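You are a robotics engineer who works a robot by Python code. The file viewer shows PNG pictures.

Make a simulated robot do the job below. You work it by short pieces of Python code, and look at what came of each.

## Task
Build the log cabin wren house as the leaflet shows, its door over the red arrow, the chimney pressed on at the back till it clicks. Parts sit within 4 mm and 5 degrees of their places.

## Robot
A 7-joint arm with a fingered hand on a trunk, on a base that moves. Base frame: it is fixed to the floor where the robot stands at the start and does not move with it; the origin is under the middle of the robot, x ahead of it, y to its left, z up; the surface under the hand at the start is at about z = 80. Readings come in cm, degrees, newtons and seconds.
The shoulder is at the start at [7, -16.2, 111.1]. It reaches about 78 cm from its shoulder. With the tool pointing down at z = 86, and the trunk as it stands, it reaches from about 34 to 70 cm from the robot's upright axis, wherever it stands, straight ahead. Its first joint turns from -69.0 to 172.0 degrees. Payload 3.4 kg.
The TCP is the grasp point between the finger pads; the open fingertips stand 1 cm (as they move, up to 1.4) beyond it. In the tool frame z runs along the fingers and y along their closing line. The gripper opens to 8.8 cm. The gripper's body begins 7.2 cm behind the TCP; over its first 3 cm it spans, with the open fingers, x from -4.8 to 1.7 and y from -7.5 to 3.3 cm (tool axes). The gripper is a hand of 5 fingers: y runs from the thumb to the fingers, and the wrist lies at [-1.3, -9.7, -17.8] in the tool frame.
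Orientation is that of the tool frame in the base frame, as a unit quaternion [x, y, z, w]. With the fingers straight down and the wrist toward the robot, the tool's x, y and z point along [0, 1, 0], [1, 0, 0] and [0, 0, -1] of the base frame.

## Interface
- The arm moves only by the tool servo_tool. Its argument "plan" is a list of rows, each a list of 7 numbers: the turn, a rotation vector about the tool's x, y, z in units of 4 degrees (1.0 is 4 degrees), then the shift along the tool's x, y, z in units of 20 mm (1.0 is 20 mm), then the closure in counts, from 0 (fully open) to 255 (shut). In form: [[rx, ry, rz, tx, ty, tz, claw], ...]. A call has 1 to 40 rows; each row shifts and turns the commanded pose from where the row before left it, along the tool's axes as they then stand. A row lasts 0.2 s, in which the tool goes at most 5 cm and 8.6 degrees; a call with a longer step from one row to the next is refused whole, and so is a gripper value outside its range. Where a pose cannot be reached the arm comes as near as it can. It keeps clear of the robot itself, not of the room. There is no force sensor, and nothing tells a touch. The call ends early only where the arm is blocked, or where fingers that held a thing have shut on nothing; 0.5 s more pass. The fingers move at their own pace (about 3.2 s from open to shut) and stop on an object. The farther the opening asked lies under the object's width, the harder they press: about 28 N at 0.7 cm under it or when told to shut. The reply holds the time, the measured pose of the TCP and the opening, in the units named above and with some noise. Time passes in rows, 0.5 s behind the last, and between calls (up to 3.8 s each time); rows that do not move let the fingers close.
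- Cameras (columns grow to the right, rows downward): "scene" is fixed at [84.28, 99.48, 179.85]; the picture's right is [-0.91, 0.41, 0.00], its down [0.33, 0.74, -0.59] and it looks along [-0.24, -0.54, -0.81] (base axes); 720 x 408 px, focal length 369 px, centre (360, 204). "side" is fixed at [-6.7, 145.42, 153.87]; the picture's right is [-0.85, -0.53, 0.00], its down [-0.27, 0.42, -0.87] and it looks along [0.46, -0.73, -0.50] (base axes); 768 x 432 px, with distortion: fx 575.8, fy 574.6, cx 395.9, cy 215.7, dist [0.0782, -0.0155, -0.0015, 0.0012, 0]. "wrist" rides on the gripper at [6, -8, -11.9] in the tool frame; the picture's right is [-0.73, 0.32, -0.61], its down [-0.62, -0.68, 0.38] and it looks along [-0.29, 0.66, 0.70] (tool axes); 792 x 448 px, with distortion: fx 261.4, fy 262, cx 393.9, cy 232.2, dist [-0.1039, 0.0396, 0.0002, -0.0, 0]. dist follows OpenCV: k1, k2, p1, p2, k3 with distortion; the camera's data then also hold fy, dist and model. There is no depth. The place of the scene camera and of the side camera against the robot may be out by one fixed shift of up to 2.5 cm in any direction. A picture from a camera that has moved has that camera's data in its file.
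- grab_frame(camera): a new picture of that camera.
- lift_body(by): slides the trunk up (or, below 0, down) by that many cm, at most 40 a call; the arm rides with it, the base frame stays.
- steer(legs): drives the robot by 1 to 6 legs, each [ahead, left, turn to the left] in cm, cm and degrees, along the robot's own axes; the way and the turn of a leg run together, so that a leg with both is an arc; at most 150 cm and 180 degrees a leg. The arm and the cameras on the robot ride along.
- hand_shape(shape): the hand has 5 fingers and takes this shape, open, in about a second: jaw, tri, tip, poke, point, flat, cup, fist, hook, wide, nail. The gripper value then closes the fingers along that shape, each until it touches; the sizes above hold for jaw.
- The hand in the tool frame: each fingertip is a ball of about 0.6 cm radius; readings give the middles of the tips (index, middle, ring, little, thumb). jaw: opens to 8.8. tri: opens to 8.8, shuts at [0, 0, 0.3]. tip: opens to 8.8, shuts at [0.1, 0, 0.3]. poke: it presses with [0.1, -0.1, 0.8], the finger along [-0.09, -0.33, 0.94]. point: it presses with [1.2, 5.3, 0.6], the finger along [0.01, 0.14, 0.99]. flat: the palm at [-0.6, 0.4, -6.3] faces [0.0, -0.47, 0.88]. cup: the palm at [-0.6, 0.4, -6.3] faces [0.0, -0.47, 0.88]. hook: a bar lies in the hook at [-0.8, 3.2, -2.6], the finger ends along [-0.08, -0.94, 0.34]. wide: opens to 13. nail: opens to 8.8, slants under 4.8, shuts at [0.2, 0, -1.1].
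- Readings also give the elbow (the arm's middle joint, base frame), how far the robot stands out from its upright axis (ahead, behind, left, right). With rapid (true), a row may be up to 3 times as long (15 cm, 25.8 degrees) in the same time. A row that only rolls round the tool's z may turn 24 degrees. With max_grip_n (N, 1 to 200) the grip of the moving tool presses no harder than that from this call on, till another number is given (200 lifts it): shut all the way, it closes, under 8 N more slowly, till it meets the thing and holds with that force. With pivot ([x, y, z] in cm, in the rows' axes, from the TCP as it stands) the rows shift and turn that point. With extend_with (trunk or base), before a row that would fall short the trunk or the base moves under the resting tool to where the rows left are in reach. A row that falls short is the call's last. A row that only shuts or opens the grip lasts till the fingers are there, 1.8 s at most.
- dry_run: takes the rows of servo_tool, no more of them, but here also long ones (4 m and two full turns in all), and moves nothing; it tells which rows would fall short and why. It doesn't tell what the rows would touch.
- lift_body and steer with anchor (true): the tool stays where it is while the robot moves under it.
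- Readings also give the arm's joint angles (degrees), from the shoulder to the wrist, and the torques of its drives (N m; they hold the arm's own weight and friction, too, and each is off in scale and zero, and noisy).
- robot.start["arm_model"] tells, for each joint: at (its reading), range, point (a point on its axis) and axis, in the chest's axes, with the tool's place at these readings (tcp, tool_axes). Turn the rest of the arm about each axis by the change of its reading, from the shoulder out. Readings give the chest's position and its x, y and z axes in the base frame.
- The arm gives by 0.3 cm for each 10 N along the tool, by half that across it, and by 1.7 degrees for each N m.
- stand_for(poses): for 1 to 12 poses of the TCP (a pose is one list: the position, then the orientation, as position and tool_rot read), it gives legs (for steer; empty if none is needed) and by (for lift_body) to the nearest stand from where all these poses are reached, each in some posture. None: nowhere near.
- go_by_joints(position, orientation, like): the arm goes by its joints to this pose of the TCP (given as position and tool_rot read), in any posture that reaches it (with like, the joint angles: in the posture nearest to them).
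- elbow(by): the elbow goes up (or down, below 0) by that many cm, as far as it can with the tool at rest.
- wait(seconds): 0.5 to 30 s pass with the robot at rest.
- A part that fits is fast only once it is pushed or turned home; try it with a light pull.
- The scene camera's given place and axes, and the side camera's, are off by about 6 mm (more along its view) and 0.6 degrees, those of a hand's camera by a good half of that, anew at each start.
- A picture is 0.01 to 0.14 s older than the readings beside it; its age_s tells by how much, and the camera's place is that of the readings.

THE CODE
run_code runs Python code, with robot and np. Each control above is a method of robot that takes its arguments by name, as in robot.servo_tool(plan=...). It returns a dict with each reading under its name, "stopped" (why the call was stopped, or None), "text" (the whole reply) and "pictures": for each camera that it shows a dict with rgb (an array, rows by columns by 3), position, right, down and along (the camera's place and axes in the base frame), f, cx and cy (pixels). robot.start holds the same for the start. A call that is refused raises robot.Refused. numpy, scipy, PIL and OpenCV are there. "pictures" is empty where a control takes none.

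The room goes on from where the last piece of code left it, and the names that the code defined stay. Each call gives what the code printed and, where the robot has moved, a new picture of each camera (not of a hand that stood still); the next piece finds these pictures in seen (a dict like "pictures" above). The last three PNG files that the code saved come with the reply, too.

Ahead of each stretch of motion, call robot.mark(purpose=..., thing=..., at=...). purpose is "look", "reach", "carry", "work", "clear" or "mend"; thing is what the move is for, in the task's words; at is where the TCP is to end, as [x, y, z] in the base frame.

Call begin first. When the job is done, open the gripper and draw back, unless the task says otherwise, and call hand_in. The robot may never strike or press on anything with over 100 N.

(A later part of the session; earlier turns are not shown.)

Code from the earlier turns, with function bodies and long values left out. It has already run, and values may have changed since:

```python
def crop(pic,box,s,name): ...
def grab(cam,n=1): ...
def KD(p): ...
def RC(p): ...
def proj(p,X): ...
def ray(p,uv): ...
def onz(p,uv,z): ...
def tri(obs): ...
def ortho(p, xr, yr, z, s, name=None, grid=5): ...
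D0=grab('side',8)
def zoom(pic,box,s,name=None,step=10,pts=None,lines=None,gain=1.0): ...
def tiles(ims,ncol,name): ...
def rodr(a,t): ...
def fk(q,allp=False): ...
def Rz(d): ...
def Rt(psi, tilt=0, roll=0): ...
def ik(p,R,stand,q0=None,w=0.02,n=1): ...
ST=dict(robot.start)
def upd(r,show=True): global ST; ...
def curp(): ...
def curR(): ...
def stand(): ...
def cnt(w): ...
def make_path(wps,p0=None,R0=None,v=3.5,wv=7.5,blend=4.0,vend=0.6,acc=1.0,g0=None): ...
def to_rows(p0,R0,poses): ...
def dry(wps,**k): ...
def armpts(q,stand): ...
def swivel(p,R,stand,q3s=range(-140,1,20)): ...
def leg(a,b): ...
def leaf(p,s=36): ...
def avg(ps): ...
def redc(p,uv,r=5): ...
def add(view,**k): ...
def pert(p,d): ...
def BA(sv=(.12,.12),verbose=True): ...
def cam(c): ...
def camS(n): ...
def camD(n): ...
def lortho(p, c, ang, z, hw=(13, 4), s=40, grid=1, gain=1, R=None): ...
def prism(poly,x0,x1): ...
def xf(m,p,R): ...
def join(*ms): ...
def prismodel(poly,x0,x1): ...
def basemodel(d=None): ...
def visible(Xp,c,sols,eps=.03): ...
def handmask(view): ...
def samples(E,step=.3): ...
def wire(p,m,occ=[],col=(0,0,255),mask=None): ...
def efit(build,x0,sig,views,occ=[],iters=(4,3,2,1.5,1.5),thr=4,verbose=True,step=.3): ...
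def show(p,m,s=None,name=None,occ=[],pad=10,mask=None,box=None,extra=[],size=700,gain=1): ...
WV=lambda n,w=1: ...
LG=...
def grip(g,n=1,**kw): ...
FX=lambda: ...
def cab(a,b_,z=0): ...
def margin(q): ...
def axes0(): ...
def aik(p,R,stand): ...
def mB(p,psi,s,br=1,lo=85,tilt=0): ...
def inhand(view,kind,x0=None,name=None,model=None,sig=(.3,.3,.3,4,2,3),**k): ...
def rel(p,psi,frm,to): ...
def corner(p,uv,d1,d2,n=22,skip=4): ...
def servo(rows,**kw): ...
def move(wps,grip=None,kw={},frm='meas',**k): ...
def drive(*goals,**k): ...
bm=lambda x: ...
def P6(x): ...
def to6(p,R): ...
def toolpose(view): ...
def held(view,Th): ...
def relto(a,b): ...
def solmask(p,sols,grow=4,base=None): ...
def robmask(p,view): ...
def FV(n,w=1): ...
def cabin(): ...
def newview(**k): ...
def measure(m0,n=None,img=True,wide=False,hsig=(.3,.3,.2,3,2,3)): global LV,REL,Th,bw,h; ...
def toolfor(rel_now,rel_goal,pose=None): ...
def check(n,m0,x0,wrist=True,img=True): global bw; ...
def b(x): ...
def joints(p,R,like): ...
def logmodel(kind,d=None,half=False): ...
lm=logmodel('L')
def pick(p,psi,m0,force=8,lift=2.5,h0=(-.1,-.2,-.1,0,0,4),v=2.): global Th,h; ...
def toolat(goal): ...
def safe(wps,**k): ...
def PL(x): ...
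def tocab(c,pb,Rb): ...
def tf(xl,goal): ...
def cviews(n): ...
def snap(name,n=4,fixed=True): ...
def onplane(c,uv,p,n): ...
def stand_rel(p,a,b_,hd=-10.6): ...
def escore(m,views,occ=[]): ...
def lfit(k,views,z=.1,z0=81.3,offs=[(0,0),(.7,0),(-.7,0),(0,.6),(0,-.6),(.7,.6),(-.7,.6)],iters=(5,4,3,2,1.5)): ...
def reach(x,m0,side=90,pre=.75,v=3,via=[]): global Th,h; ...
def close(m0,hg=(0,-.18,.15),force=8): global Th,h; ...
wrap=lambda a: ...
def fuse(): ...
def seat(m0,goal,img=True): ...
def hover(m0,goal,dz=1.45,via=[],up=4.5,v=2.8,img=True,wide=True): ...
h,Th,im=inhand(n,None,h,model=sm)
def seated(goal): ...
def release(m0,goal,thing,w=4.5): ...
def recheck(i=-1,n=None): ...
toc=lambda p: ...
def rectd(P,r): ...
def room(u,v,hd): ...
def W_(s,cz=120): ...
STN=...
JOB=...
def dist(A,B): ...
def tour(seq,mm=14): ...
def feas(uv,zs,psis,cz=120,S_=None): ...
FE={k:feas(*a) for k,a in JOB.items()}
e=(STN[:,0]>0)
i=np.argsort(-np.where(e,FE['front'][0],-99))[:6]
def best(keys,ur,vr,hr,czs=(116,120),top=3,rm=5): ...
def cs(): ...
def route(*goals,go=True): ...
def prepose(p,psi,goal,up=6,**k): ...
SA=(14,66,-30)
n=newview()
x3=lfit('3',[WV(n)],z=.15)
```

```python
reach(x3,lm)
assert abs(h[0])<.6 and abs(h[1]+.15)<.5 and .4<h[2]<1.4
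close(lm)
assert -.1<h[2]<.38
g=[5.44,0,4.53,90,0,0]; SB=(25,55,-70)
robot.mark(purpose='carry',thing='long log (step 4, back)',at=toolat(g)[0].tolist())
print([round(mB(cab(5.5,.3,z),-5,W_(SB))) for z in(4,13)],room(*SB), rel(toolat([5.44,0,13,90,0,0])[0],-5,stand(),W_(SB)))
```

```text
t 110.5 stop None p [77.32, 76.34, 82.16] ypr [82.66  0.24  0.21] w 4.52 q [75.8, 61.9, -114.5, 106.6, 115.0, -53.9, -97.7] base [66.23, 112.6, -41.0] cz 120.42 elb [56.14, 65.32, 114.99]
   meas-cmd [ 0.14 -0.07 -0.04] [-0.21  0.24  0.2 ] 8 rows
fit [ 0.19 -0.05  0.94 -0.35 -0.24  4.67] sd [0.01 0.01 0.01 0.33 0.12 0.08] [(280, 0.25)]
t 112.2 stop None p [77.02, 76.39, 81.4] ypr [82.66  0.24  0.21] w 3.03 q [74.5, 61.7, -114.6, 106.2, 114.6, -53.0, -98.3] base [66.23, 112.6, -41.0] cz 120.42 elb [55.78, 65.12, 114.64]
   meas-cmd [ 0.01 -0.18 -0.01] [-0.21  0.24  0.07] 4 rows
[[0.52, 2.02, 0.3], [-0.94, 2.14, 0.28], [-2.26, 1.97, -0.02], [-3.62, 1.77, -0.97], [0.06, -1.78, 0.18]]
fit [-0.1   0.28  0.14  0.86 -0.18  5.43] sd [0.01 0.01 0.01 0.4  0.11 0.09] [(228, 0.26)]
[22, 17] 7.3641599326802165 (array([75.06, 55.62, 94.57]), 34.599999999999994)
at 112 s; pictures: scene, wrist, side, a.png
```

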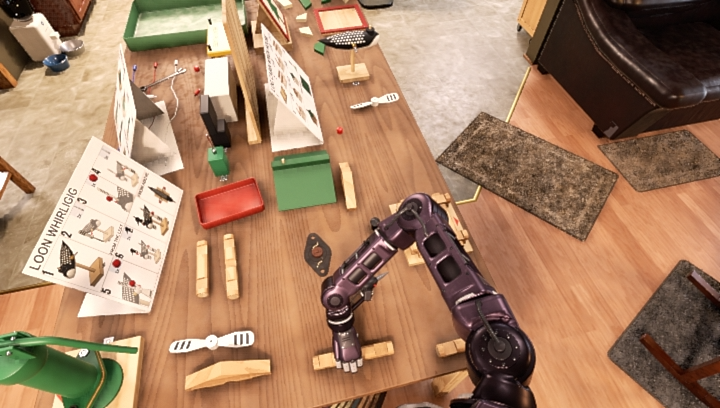

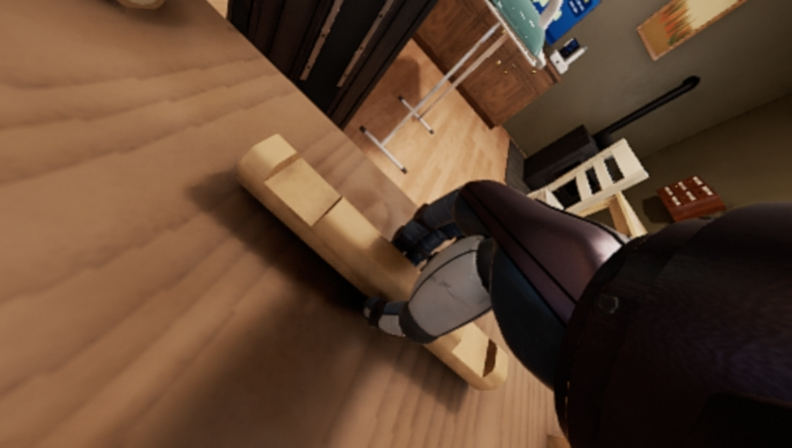

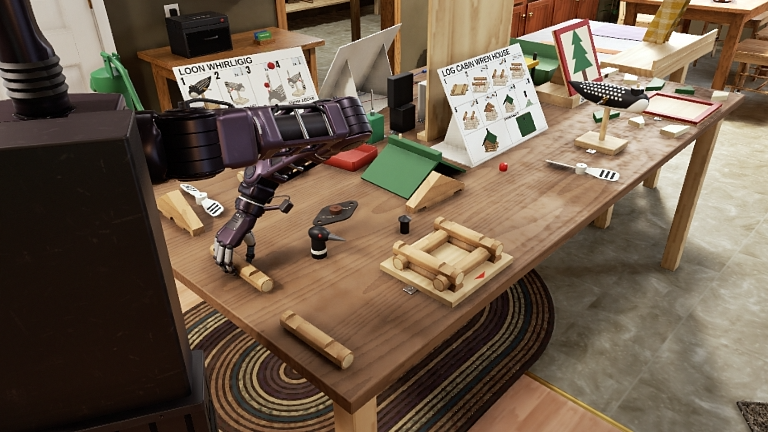

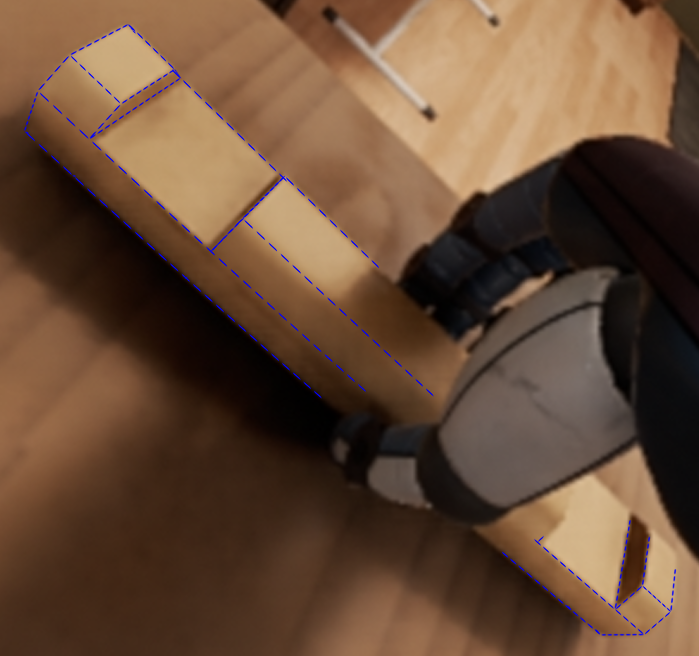

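```python
prepose(toolat([5.44,0,13.5,90,0,0])[0],-5,SB,up=12.5,acc=.5,vend=.25,v=2.8)
n=newview(fixed=False); h,Th,im=inhand(n,None,h,model=lm); print(ST['fingertips'])
assert 2<ST['gripper_width']<3.2 and abs(h[4])<6
route(SB)
measure(lm,wide=True)
```

```text
t 116.5 stop None p [75.2, 55.51, 95.07] ypr [34.82 -0.15  0.21] w 2.95 q [90.7, 75.8, -106.0, 80.6, 131.1, -67.0, -84.3] base [66.23, 112.6, -41.0] cz 120.33 elb [49.31, 66.67, 119.66]
   meas-cmd [ 0.23 -0.24  0.07] [0.04 0.24 0.29] 19 rows
fit [-0.14  0.23  0.14  0.13 -0.41  4.31] sd [0.01 0.01 0.01 0.41 0.13 0.1 ] [(225, 0.25)]
[[0.52, 2.02, 0.3], [-0.91, 2.13, 0.24], [-2.29, 1.92, 0.05], [-3.62, 1.77, -0.97], [-0.02, -1.83, 0.19]]
clearance [np.float64(7.4)] hand [[20.0, 4.0, 14.0], [5.0, 1.0, 14.0]]
legs [[15.6, 1.4, -39.6]]
t 119.0 stop None p [46.65, 49.85, 95.54] ypr [-3.89 -0.24  0.09] w 2.84 q [90.9, 74.1, -106.2, 80.6, 130.4, -66.3, -82.5] base [75.52, 99.21, -79.7] cz 120.56 elb [34.04, 73.64, 119.82]
stand [ 25.8  54.4 -69.1]
view 52 inhand [-0.12  0.24  0.17 -0.89 -0.74  5.11] 
 base(wrist) [ 40.13  50.92  81.54 -10.51  -0.04   0.16] 
 rel wrist [ 6.75  0.1  13.76 91.47 -1.23  0.52] 
 rel fixed [ 6.76  0.16 13.84 92.31 -1.64  0.64]
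at 119 s; pictures: scene, wrist, side, a.png
```

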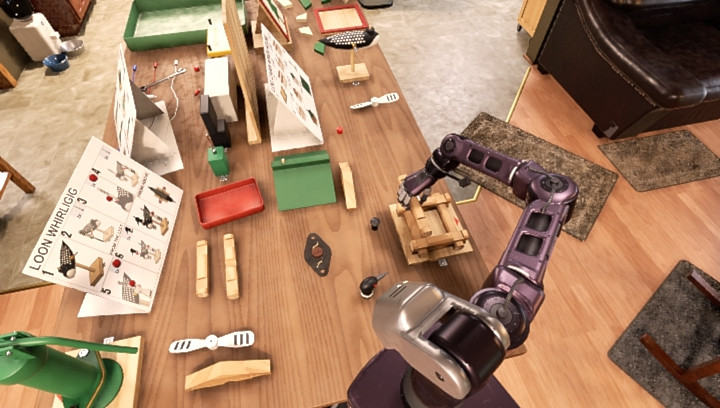

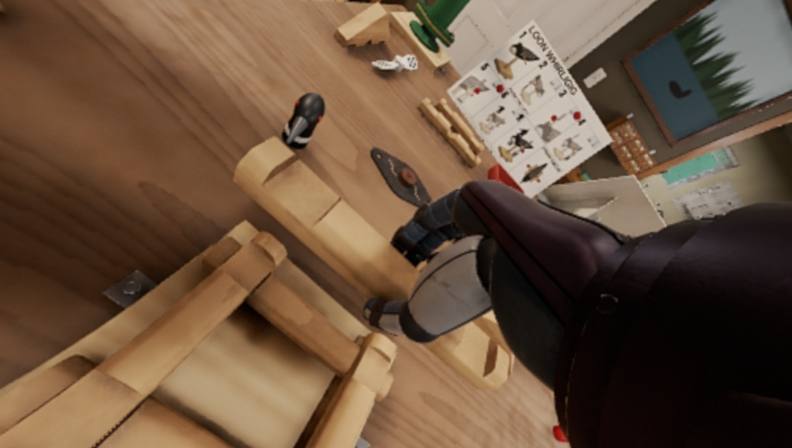

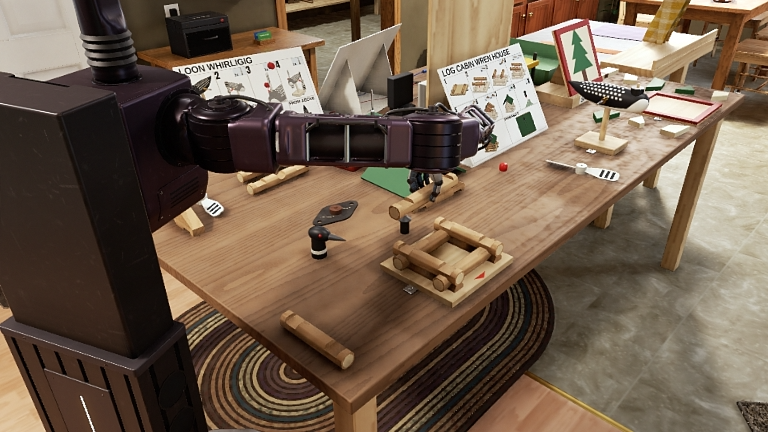

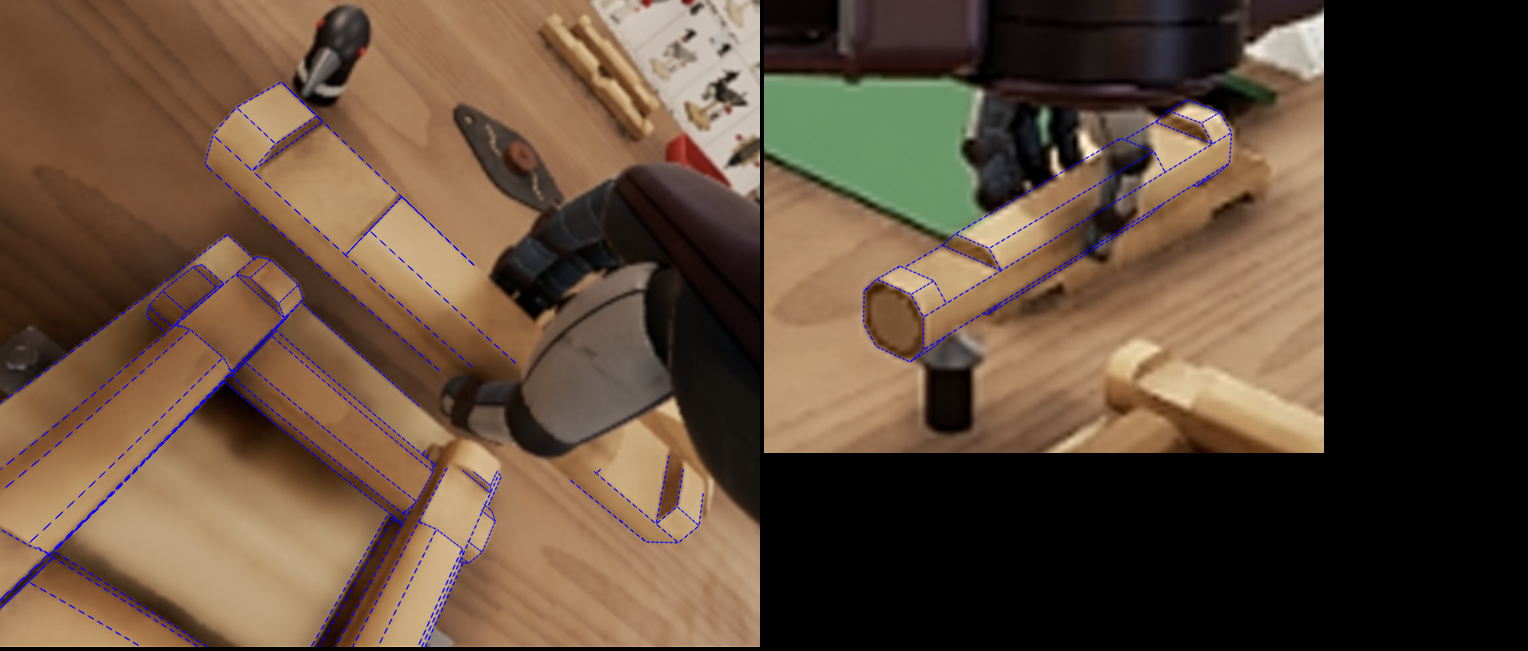

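```python
hover(lm,g,up=3.5,v=2,img=False,wide=False)
rw,rf=seat(lm,g)
if seated(g): release(lm,g,'long log (step 4, back)')
```

```text
t 121.3 stop None p [45.25, 49.92, 87.46] ypr [-5.26  1.08  0.52] w 2.84 q [78.8, 70.2, -106.4, 73.1, 134.4, -58.8, -91.8] base [75.52, 99.21, -79.7] cz 120.56 elb [34.82, 71.92, 117.1]
   meas-cmd [-0.01 -0.15 -0.23] [-0.24  0.24  0.13] 7 rows
view 53 inhand [-0.12  0.25  0.17 -0.49 -0.71  5.  ] 
 base(wrist) [ 40.22  50.78  81.35 -10.6    0.05  -0.11] 
 rel wrist [ 5.55  0.04  5.85 90.33  0.74  0.3 ] 
 rel fixed [ 5.46  0.12  5.95 90.54  0.86 -0.18]
t 122.1 stop None p [45.31, 49.85, 86.17] ypr [-5.83  0.86  0.93] w 2.84 q [76.5, 68.9, -106.0, 70.8, 136.1, -58.2, -93.6] base [75.52, 99.21, -79.7] cz 120.56 elb [35.52, 71.63, 116.25]
   meas-cmd [ 0.14 -0.17 -0.17] [-0.01  0.01 -0.04] 3 rows
view 54 inhand [-0.11  0.25  0.16 -1.06 -0.63  4.97] 
 base(wrist) [ 40.07  50.86  81.36 -10.56  -0.05   0.09] 
 rel wrist [ 5.47 -0.    4.58 89.88 -0.18 -0.42] 
 rel fixed [ 5.37  0.1   4.71 89.98  0.16 -0.69]
t 123.3 stop None p [45.31, 49.83, 86.15] ypr [-5.83  0.86  0.93] w 4.45 q [76.4, 68.9, -106.0, 70.8, 136.1, -58.2, -93.6] base [75.52, 99.21, -79.7] cz 120.56 elb [35.52, 71.63, 116.25]
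[[0.47, 2.87, 0.33], [-0.89, 2.88, 0.23], [-2.28, 2.76, -0.03], [-3.57, 3.03, -0.97], [0.01, -2.95, 0.21]]
at 123 s; pictures: scene, wrist, side, a.png
```

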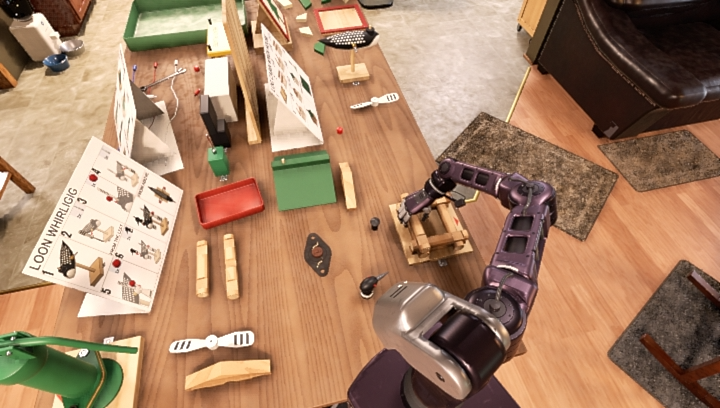

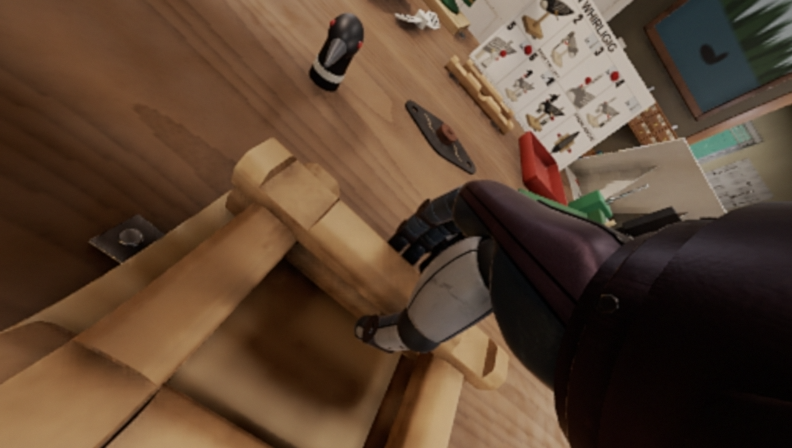

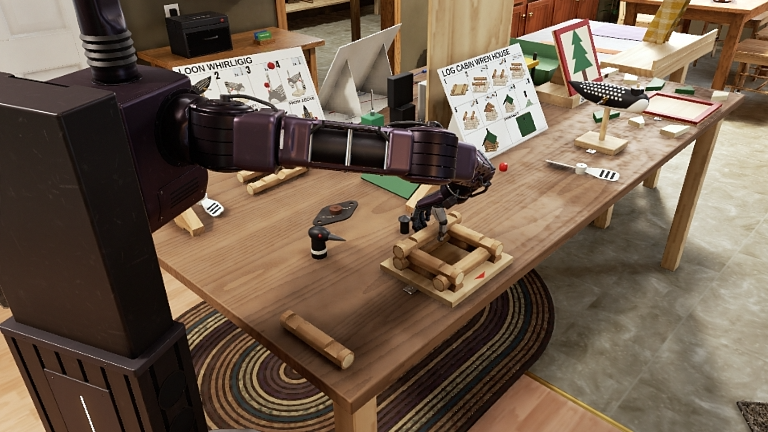

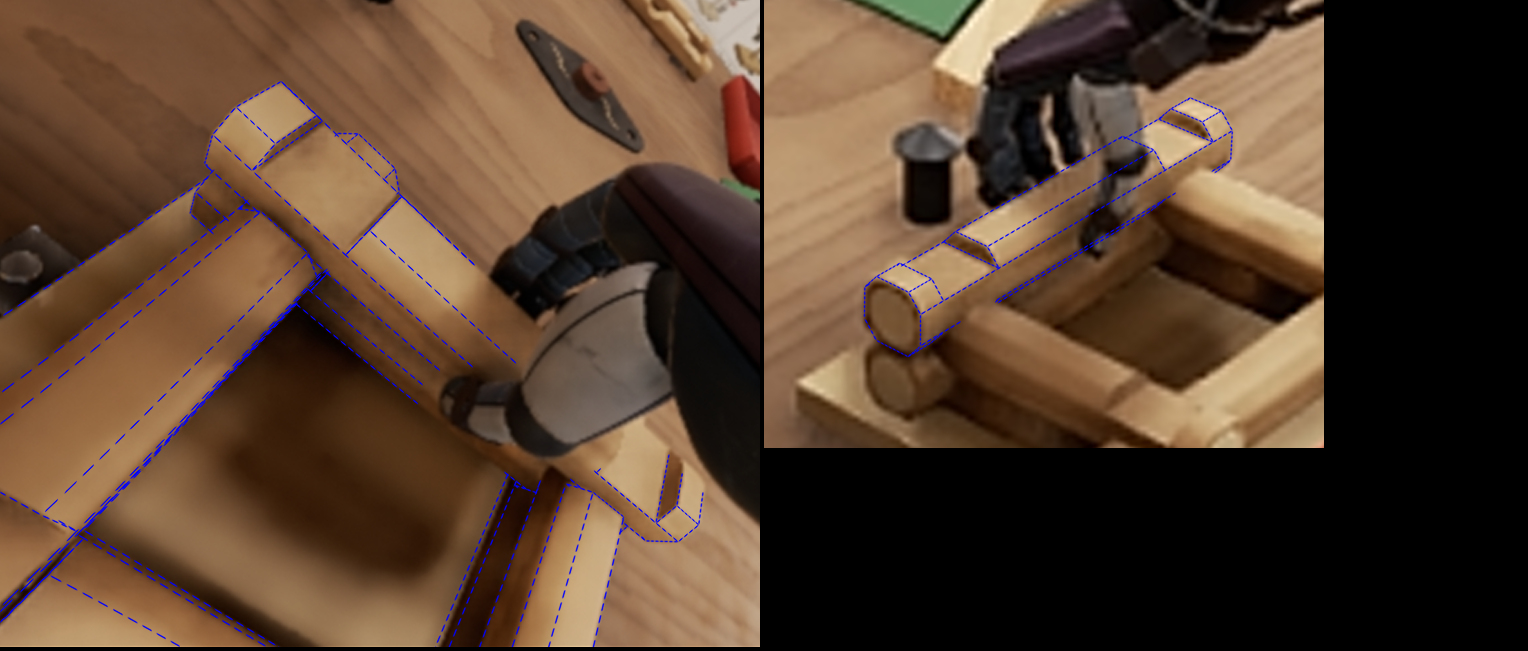

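```python
SC=(54,48,-90)
print([round(mB(cab(*uv,z),psi-10.6,W_(SC))) for uv,z,psi in[((60.5,-2),0,7),((60.5,2),0,7),((60.5,0),14,7),((-5.5,2),5,-175),((-5.5,-2),5,-175),((-5.5,2),14,-175),((68.5,-1.4),0,5),((68.5,-1.4),12,5),((0,7),6,-85),((0,-7),6,-85)]],room(*SC))
robot.mark(purpose='reach',thing='door log (step 4, front)',at=[99.6,39.2,81.5])
prepose([99.6,38.5,94],-4,SC,up=7)
route((40,54,-80),SC)
recheck()
n=newview(); LG['6'][1:3]=[99.7,39.1]; x6=lfit('6',[WV(n)],z=.15)
dm=logmodel('door')
tiles([show(cam(n),xf(dm,x6[:3],Rz(x6[3])),mask=handmask(n),size=900),zoom(D0,(240,150,315,200),9,step=0)],2,'a.png')
```

```text
[28, 41, 36, 23, 9, 15, 19, 30, 40, -99] 11.399999999999999
t 127.9 stop None p [90.79, 52.49, 93.85] ypr [16.99 -0.34  0.11] w 4.48 q [86.6, 15.6, -105.1, 76.0, 120.2, -46.8, -51.2] base [75.52, 99.21, -79.7] cz 121.03 elb [60.26, 58.67, 118.68]
   meas-cmd [ 0.2  -0.18 -0.34] [ 0.2  -0.29  0.05] 21 rows
clearance [np.float64(7.8), np.float64(11.4)] hand [[52.0, 9.0, 12.0], [55.0, 7.0, 12.0], [58.0, 3.0, 12.0], [61.0, -1.0, 12.0]]
legs [[4.3, 13.6, -10.9], [7.2, 13.4, -10.0]]
t 130.6 stop None p [99.11, 38.44, 93.89] ypr [-4.13  0.07 -0.25] w 4.48 q [85.1, 16.1, -104.0, 73.2, 121.2, -48.5, -54.5] base [101.45, 87.26, -101.2] cz 121.12 elb [72.9, 55.26, 117.78]
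stand [ 53.5  47.5 -90.6]
part 4 [ 5.35  0.09  4.6  90.17 -1.8  -0.29]
log 6 [99.63 39.07 81.27 81.41] scores [np.float64(27.3), np.float64(27.3), np.float64(17.7), np.float64(17.4), np.float64(17.1), np.float64(9.8), np.float64(9.7)]
at 131 s; pictures: scene, wrist, side, a.png
```

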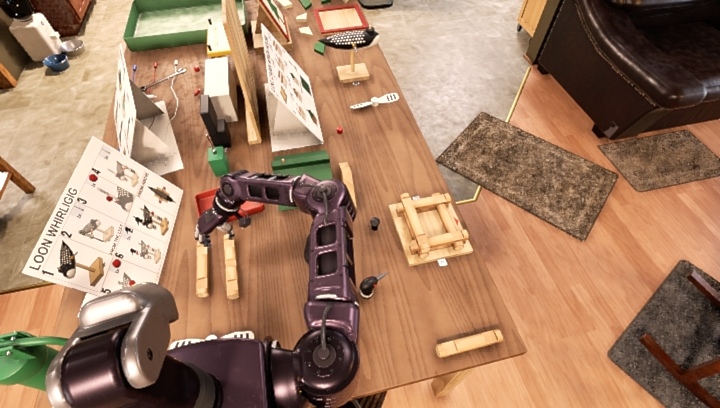

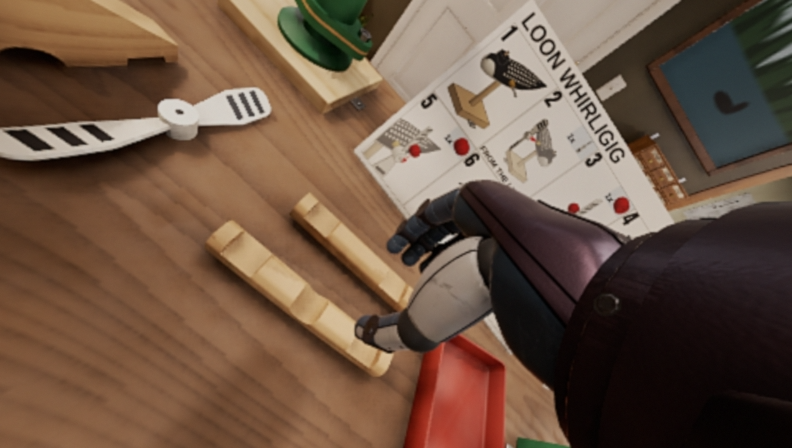

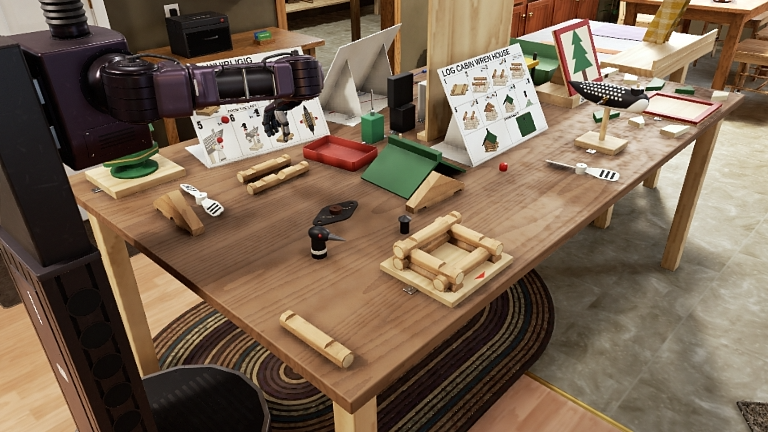

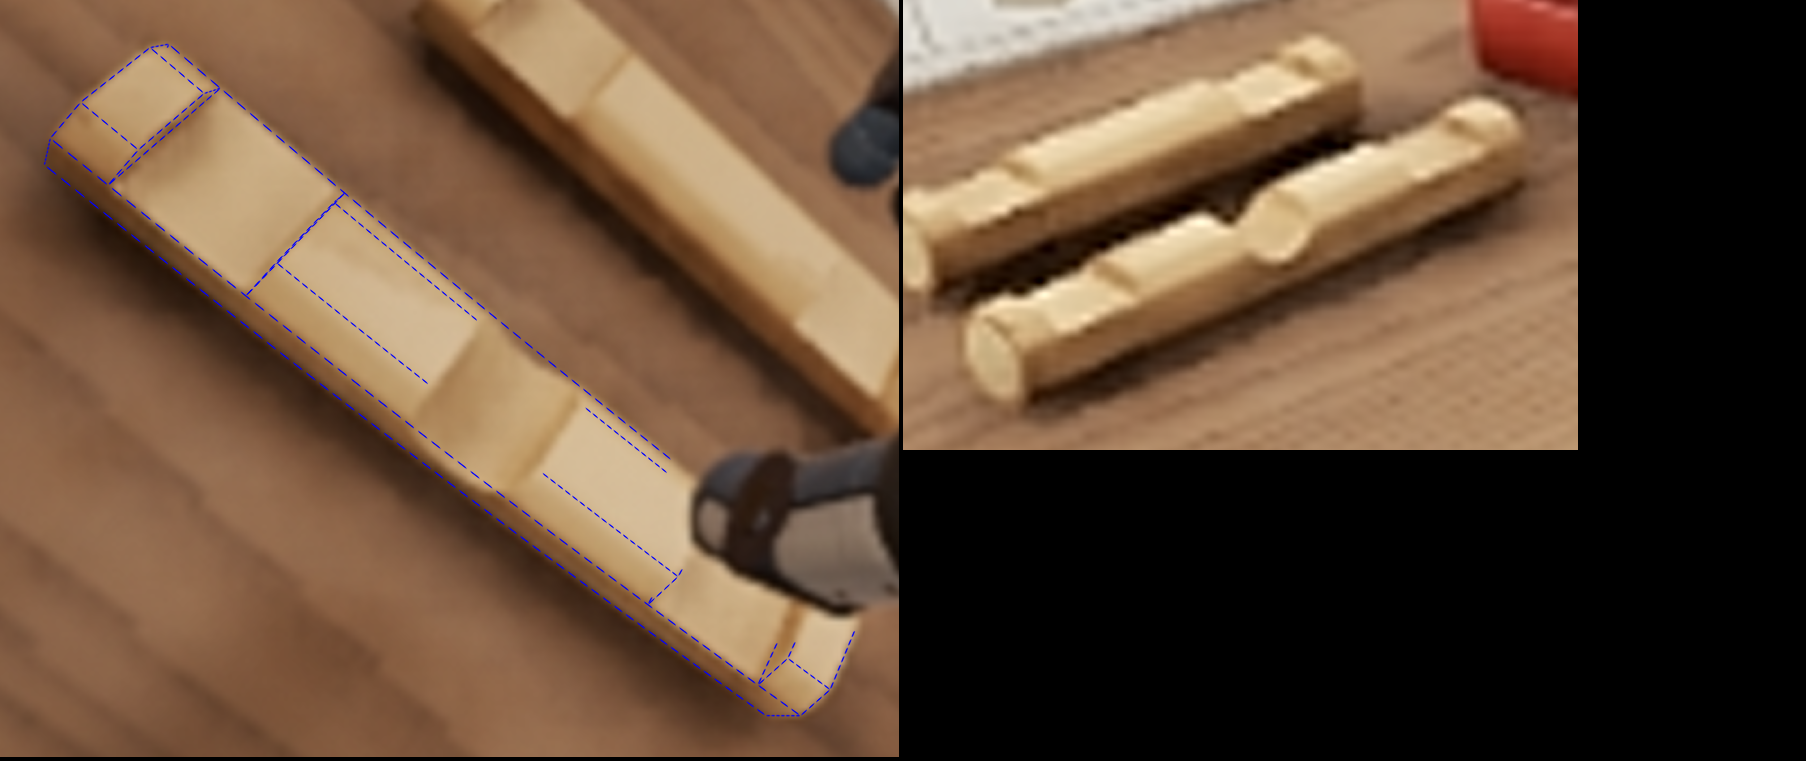

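```python
def doorcut(w,t,h_,q,r=1.4,sgn=1):
    E=[]
    for sy in(-1,1):
        a=np.radians(np.linspace(-57,57,7)); P=[(r*np.sin(k),sy*w,h_-r*np.cos(k)) for k in a]; P=[(-r,sy*t,h_)]+P+[(r,sy*t,h_)]
        E+=[[P[i],P[i+1]] for i in range(len(P)-1)]
    for x in(-r,r): E.append([(x,-t,h_),(x,t,h_)])
    return np.array(E,float)
d0=logmodel('door'); E=[e for e in d0[0] if not(abs(e[0][0]-e[1][0])>15 and e[0][2]>0)]
for y in(-1.48,1.48): E+=[np.array([(-10,y,.75),(-1.2,y,.75)]),np.array([(1.2,y,.75),(10,y,.75)])]
core=lambda a,b,top:prism([(-1.5,-.7),(-1.48,top),(1.48,top),(1.5,-.7)],a,b)
dm=(np.concatenate([np.array(E),doorcut(1.49,.85,1.5,.75)]),d0[1][:-1]+[core(-10,-1.2,.75),core(1.2,10,.75),core(-2,2,.1)])
R=Rt(x6[3]-90+4.5); p=np.array([x6[0],x6[1],82.1])+Rz(x6[3])@[1.6,0,0]
safe([(p+[0,0,4],R),(p,R)],grip=cnt(4.5),v=3)
n=newview(fixed=False); h,Th,im=inhand(n,None,[-1.6,-.15,.85,0,0,4.5],model=dm,name='b.png',sig=(.4,.4,.4,1,1,2),iters=(10,8,6,4,3,2,1.5))
assert abs(h[0]+1.6)<.6 and abs(h[1]+.15)<.5 and .4<h[2]<1.4
close(dm,hg=(-1.55,-.2,.05))
```

```text
t 133.0 stop None p [99.79, 40.81, 82.2] ypr [-4.13 -0.09 -0.24] w 4.48 q [72.8, 13.5, -106.7, 68.2, 117.0, -40.2, -60.2] base [101.46, 87.25, -101.2] cz 120.4 elb [74.2, 56.31, 110.28]
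   meas-cmd [-0.08  0.16  0.1 ] [-0.25 -0.07 -0.04] 7 rows
fit [-1.59  0.02  0.93 -0.07  0.13  4.18] sd [0.01 0.01 0.01 0.32 0.1  0.08] [(314, 0.25)]
t 135.1 stop None p [99.97, 40.69, 81.29] ypr [-3.73 -0.08  0.08] w 2.66 q [71.1, 12.5, -105.8, 65.4, 117.3, -41.3, -62.5] base [101.47, 87.25, -101.2] cz 120.4 elb [74.84, 56.19, 109.77]
   meas-cmd [-0.12  0.09  0.07] [ 0.08 -0.08 -0.25] 4 rows
[[0.49, 1.87, 0.34], [-0.93, 1.77, 0.32], [-2.3, 1.61, -0.01], [-3.62, 1.52, -0.92], [0.12, -2.04, 0.19]]
fit [-1.53 -0.19 -0.06  0.2  -0.27  7.23] sd [0.01 0.01 0.01 0.33 0.1  0.08] [(270, 0.25)]
at 135 s; pictures: scene, wrist, side, b.png, a.png
```

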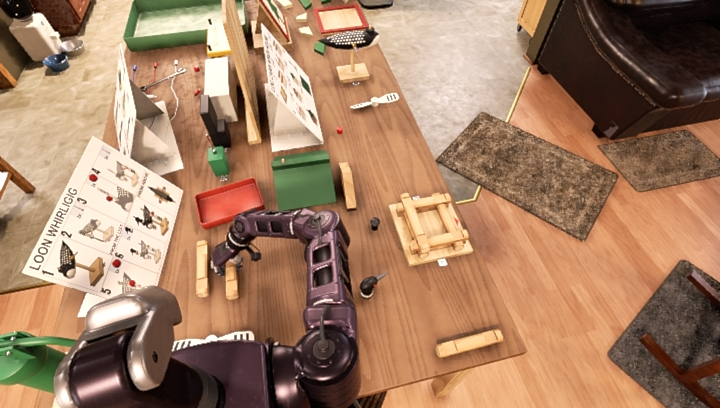

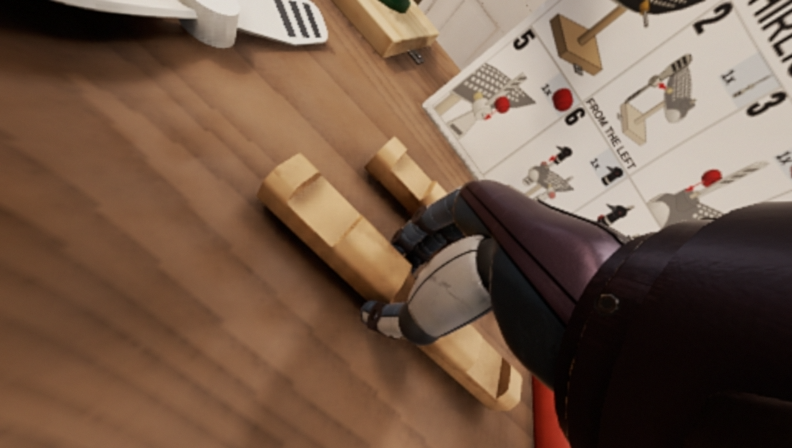

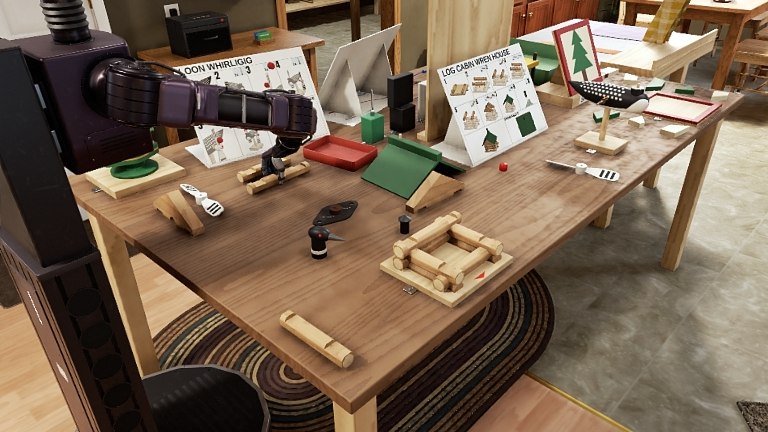

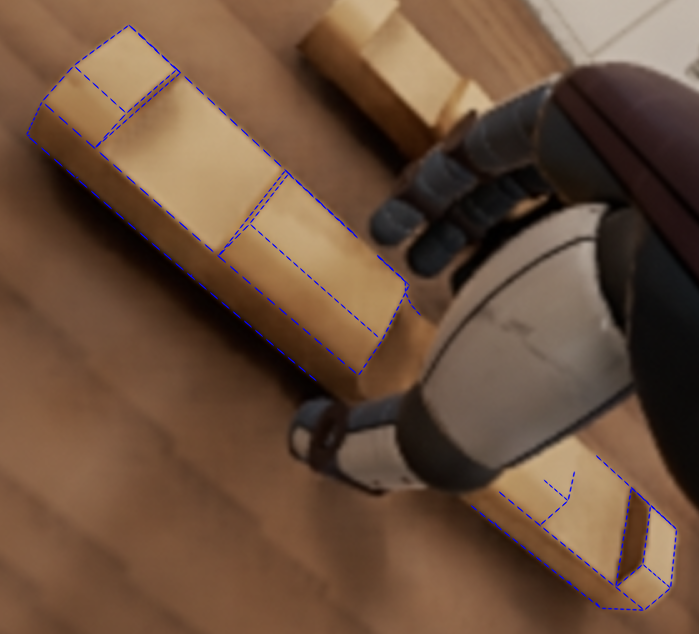

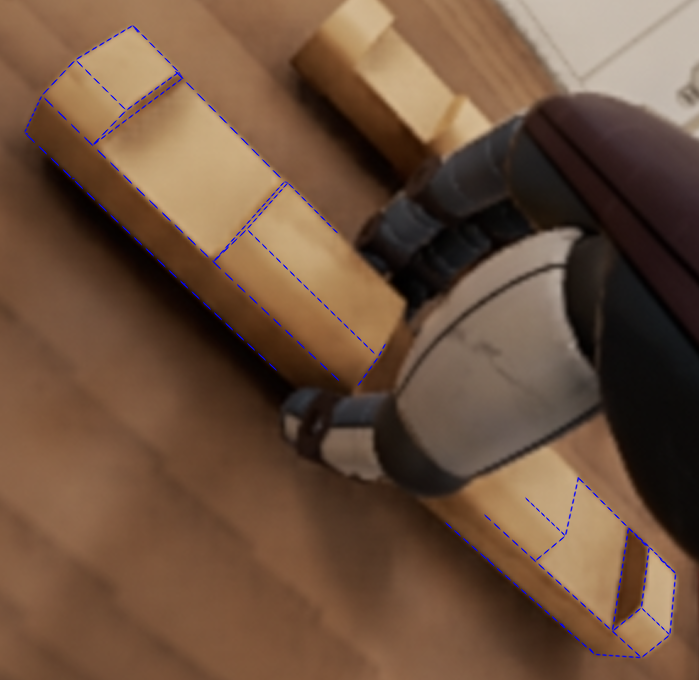

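```python
g=[-5.56,0,4.53,-90,0,0]
robot.mark(purpose='carry',thing='door log (step 4, front)',at=toolat(g)[0].tolist())
move([(curp()+[0,0,5],None)],v=1.5,acc=.4,vend=.3)
n=newview(fixed=False); h,Th,im=inhand(n,None,h,model=dm); print(ST['fingertips'])
pe,Re=toolat([-5.56,0,6.2,-90,0,0])
wp=[([88,44,95],Rt(-35)),([66,49,96],Rt(-95)),(pe+[0,0,6],Re),(pe,Re)]
dry(wp,v=2.8,wv=7.5,acc=.6,blend=4); dry(wp[:-1]+[toolat(g)],v=2.8,wv=7.5,acc=.6,blend=4);
```

```text
t 136.9 stop None p [99.96, 40.44, 86.17] ypr [-3.73 -0.08  0.08] w 2.58 q [77.9, 14.7, -106.8, 72.7, 117.8, -42.1, -56.4] base [101.47, 87.25, -101.2] cz 120.39 elb [73.51, 55.7, 113.43]
   meas-cmd [-0.14 -0.17 -0.05] [ 0.08 -0.08 -0.25] 7 rows
fit [-1.54 -0.23 -0.04 -0.72  0.48  7.15] sd [0.01 0.01 0.01 0.34 0.1  0.08] [(287, 0.26)]
[[0.51, 1.82, 0.33], [-0.86, 1.63, 0.27], [-2.29, 1.47, 0.05], [-3.67, 1.45, -0.99], [0.09, -2.11, 0.24]]
32 rows: every row is in reach
fingertips at the last pose, as now bent (base frame): [[32.4, 49.8, 87.0], [32.6, 51.2, 87.0], [32.8, 52.6, 87.4], [33.0, 53.8, 88.4], [36.3, 50.0, 87.2]]
33 rows: every row is in reach
fingertips at the last pose, as now bent (base frame): [[32.4, 49.8, 85.4], [32.6, 51.2, 85.4], [32.9, 52.6, 85.7], [33.0, 53.9, 86.7], [36.3, 50.0, 85.5]]
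at 137 s; pictures: scene, wrist, side
```

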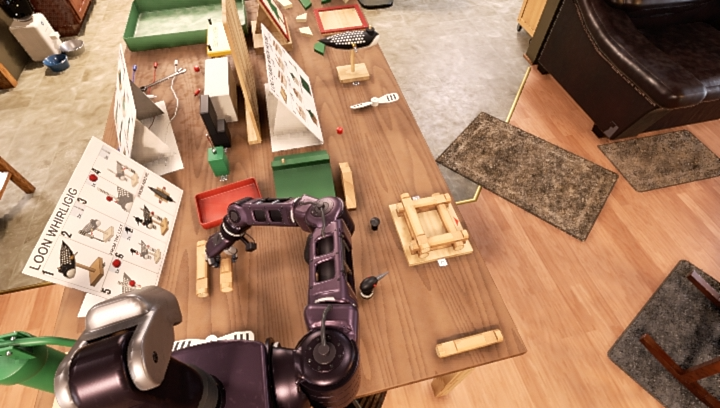

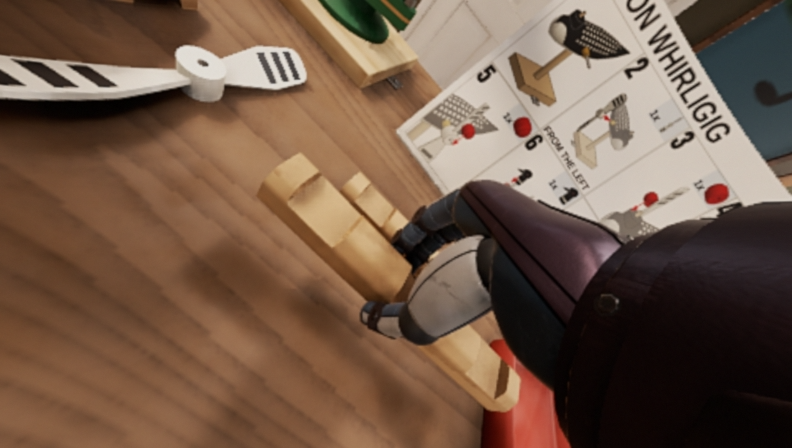

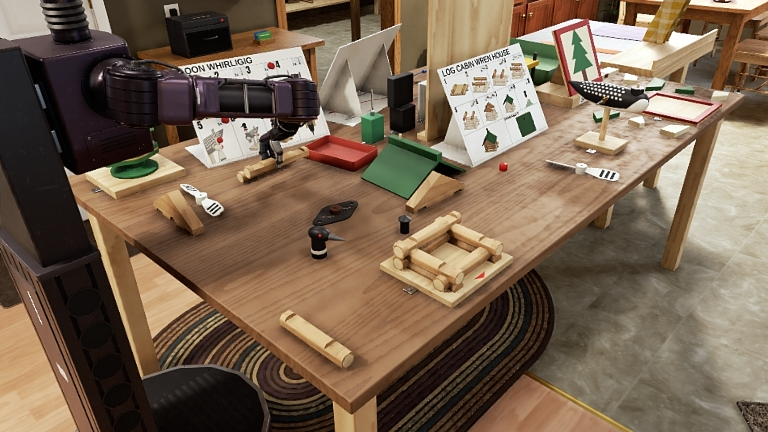

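```python
move(wp[:-1]+[(pe+[0,0,2.5],Re)],v=2.8,wv=7.5,acc=.6,blend=4)
measure(dm,wide=True);
```

```text
t 143.5 stop None p [34.19, 50.07, 89.8] ypr [176.92   0.48  -0.34] w 2.57 q [81.6, 54.0, -114.8, 40.7, 71.3, -57.4, 84.6] base [101.47, 87.25, -101.2] cz 120.67 elb [57.45, 68.88, 116.45]
   meas-cmd [-0.19 -0.16 -0.34] [-0.    0.19  0.07] 31 rows
view 60 inhand [-1.56 -0.22 -0.02  0.7   0.36  6.36] 
 base(wrist) [ 40.15  51.21  81.43 -10.8    0.36   0.25] 
 rel wrist [ -5.57  -0.54   8.38 -88.65   1.39  -0.32] 
 rel fixed [ -5.53  -0.5    8.42 -88.67   1.79   0.15]
at 144 s; pictures: scene, wrist, side, a.png
```

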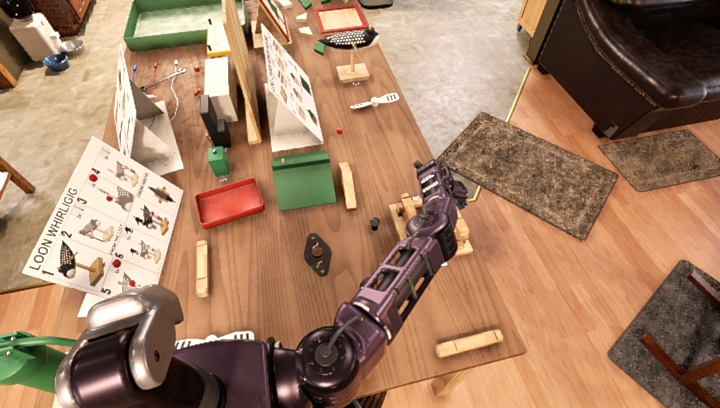

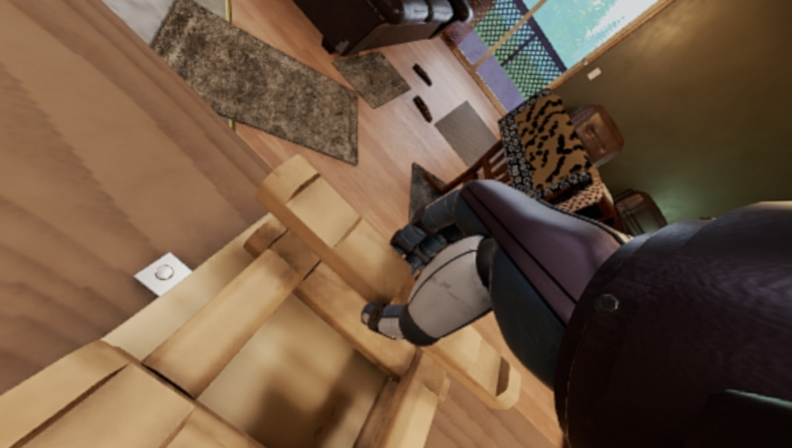

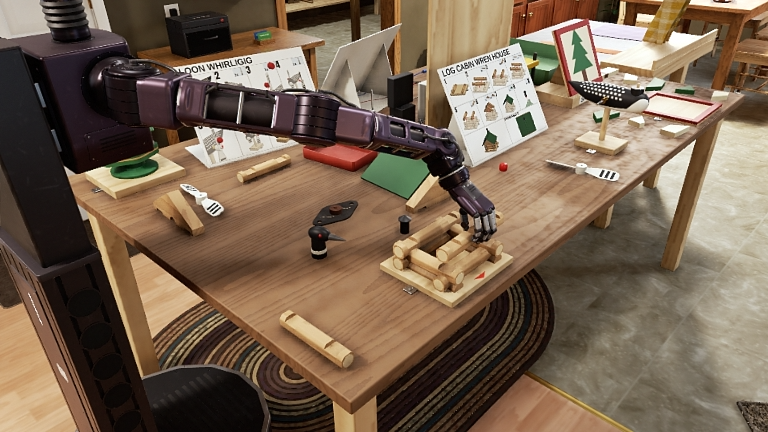

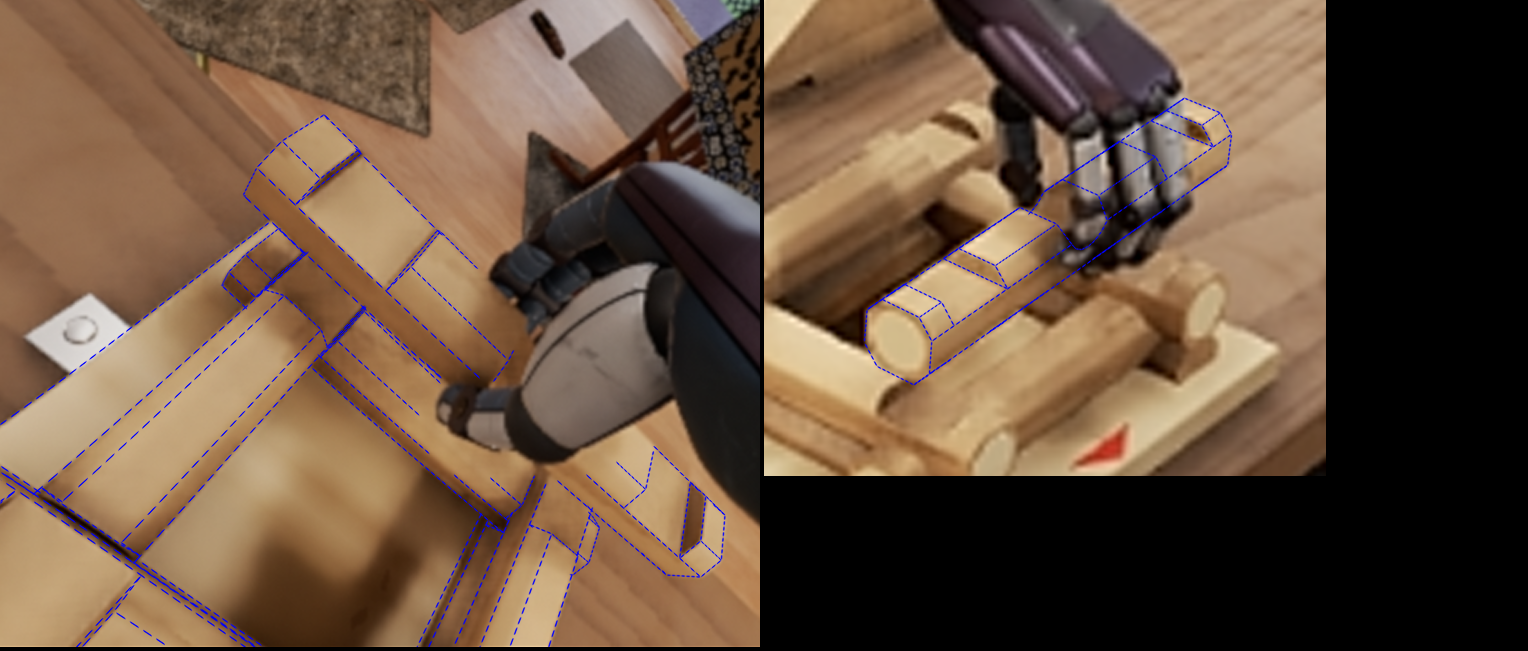

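```python
now=fuse(); move([toolfor(now,[-5.56,0,5.8,-90,0,0])],v=1.2,acc=.5)
measure(dm,img=False)
rw,rf=seat(dm,g)
if seated(g): release(dm,g,'door log (step 4, front)')
best(['p7','left'],range(44,62,2),range(44,54,2),range(-100,-70,5),czs=(120,))
best(['p1','right'],range(16,50,2),range(50,76,2),range(-150,-80,5),czs=(120,))
best(['p7','right'],range(40,62,2),range(44,54,2),range(-100,-60,5),czs=(120,))
best(['p1','left'],range(16,56,2),range(46,76,2),range(-150,-80,5),czs=(120,))
```

```text
t 144.7 stop None p [34.39, 50.65, 87.27] ypr [175.7    0.39  -0.42] w 2.52 q [77.6, 52.8, -114.3, 38.6, 71.4, -55.4, 86.8] base [101.47, 87.25, -101.2] cz 120.66 elb [57.78, 68.95, 114.88]
   meas-cmd [-0.05 -0.13 -0.27] [-0.09  0.29  0.2 ] 4 rows
view 61 inhand [-1.57 -0.22 -0.02  0.25  0.33  6.96] 
 base(wrist) [ 40.    51.23  81.39 -10.61   0.46   0.39] 
 rel wrist [ -5.46   0.14   5.86 -90.67   0.91  -0.22] 
 rel fixed [ -5.47   0.26   5.94 -90.66   1.84   0.2 ]
t 145.7 stop None p [34.19, 50.71, 85.86] ypr [176.19   0.63  -0.67] w 2.56 q [74.5, 50.5, -112.9, 33.2, 73.6, -53.3, 83.6] base [101.47, 87.25, -101.2] cz 120.66 elb [58.55, 67.96, 113.54]
   meas-cmd [-0.14  0.08 -0.32] [0.05 0.07 0.02] 4 rows
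view 62 inhand [-1.59 -0.22 -0.01 -0.02  0.82  7.12] 
 base(wrist) [ 40.06  51.14  81.27 -10.54   0.42  -0.49] 
 rel wrist [ -5.48   0.06   4.65 -90.41   0.07  -0.45] 
 rel fixed [ -5.6    0.12   4.61 -89.92   1.12  -0.02]
t 147.5 stop None p [34.21, 50.69, 85.84] ypr [176.19   0.63  -0.67] w 4.4 q [74.4, 50.3, -112.9, 32.9, 73.7, -53.3, 83.4] base [101.47, 87.25, -101.2] cz 120.66 elb [58.57, 67.86, 113.76]
[[0.47, 2.76, 0.42], [-0.84, 2.73, 0.31], [-2.27, 2.93, 0.08], [-3.57, 3.08, -1.07], [-0.02, -2.91, 0.24]]
['p7', 'left'] 120 [([58, 44, -95], [(5, 30), (-85, 32)]), ([58, 46, -90], [(5, 35), (-85, 27)]), ([58, 46, -95], [(5, 27), (-85, 28)])]
['p1', 'right'] 120 [([42, 52, -105], [(-85, 7), (-85, 7)]), ([42, 50, -110], [(-85, 7), (-85, 10)]), ([42, 50, -105], [(-85, 6), (-85, 16)])]
['p7', 'right'] 120 [([48, 46, -75], [(5, 35), (-85, 30)]), ([50, 44, -85], [(5, 29), (-85, 29)]), ([48, 46, -80], [(5, 28), (-85, 31)])]
['p1', 'left'] 120 [([48, 52, -120], [(-85, 23), (-85, 28)]), ([50, 50, -120], [(-85, 22), (-85, 28)]), ([48, 52, -125], [(-85, 24), (-85, 22)])]
at 148 s; pictures: scene, wrist, side, a.png
```

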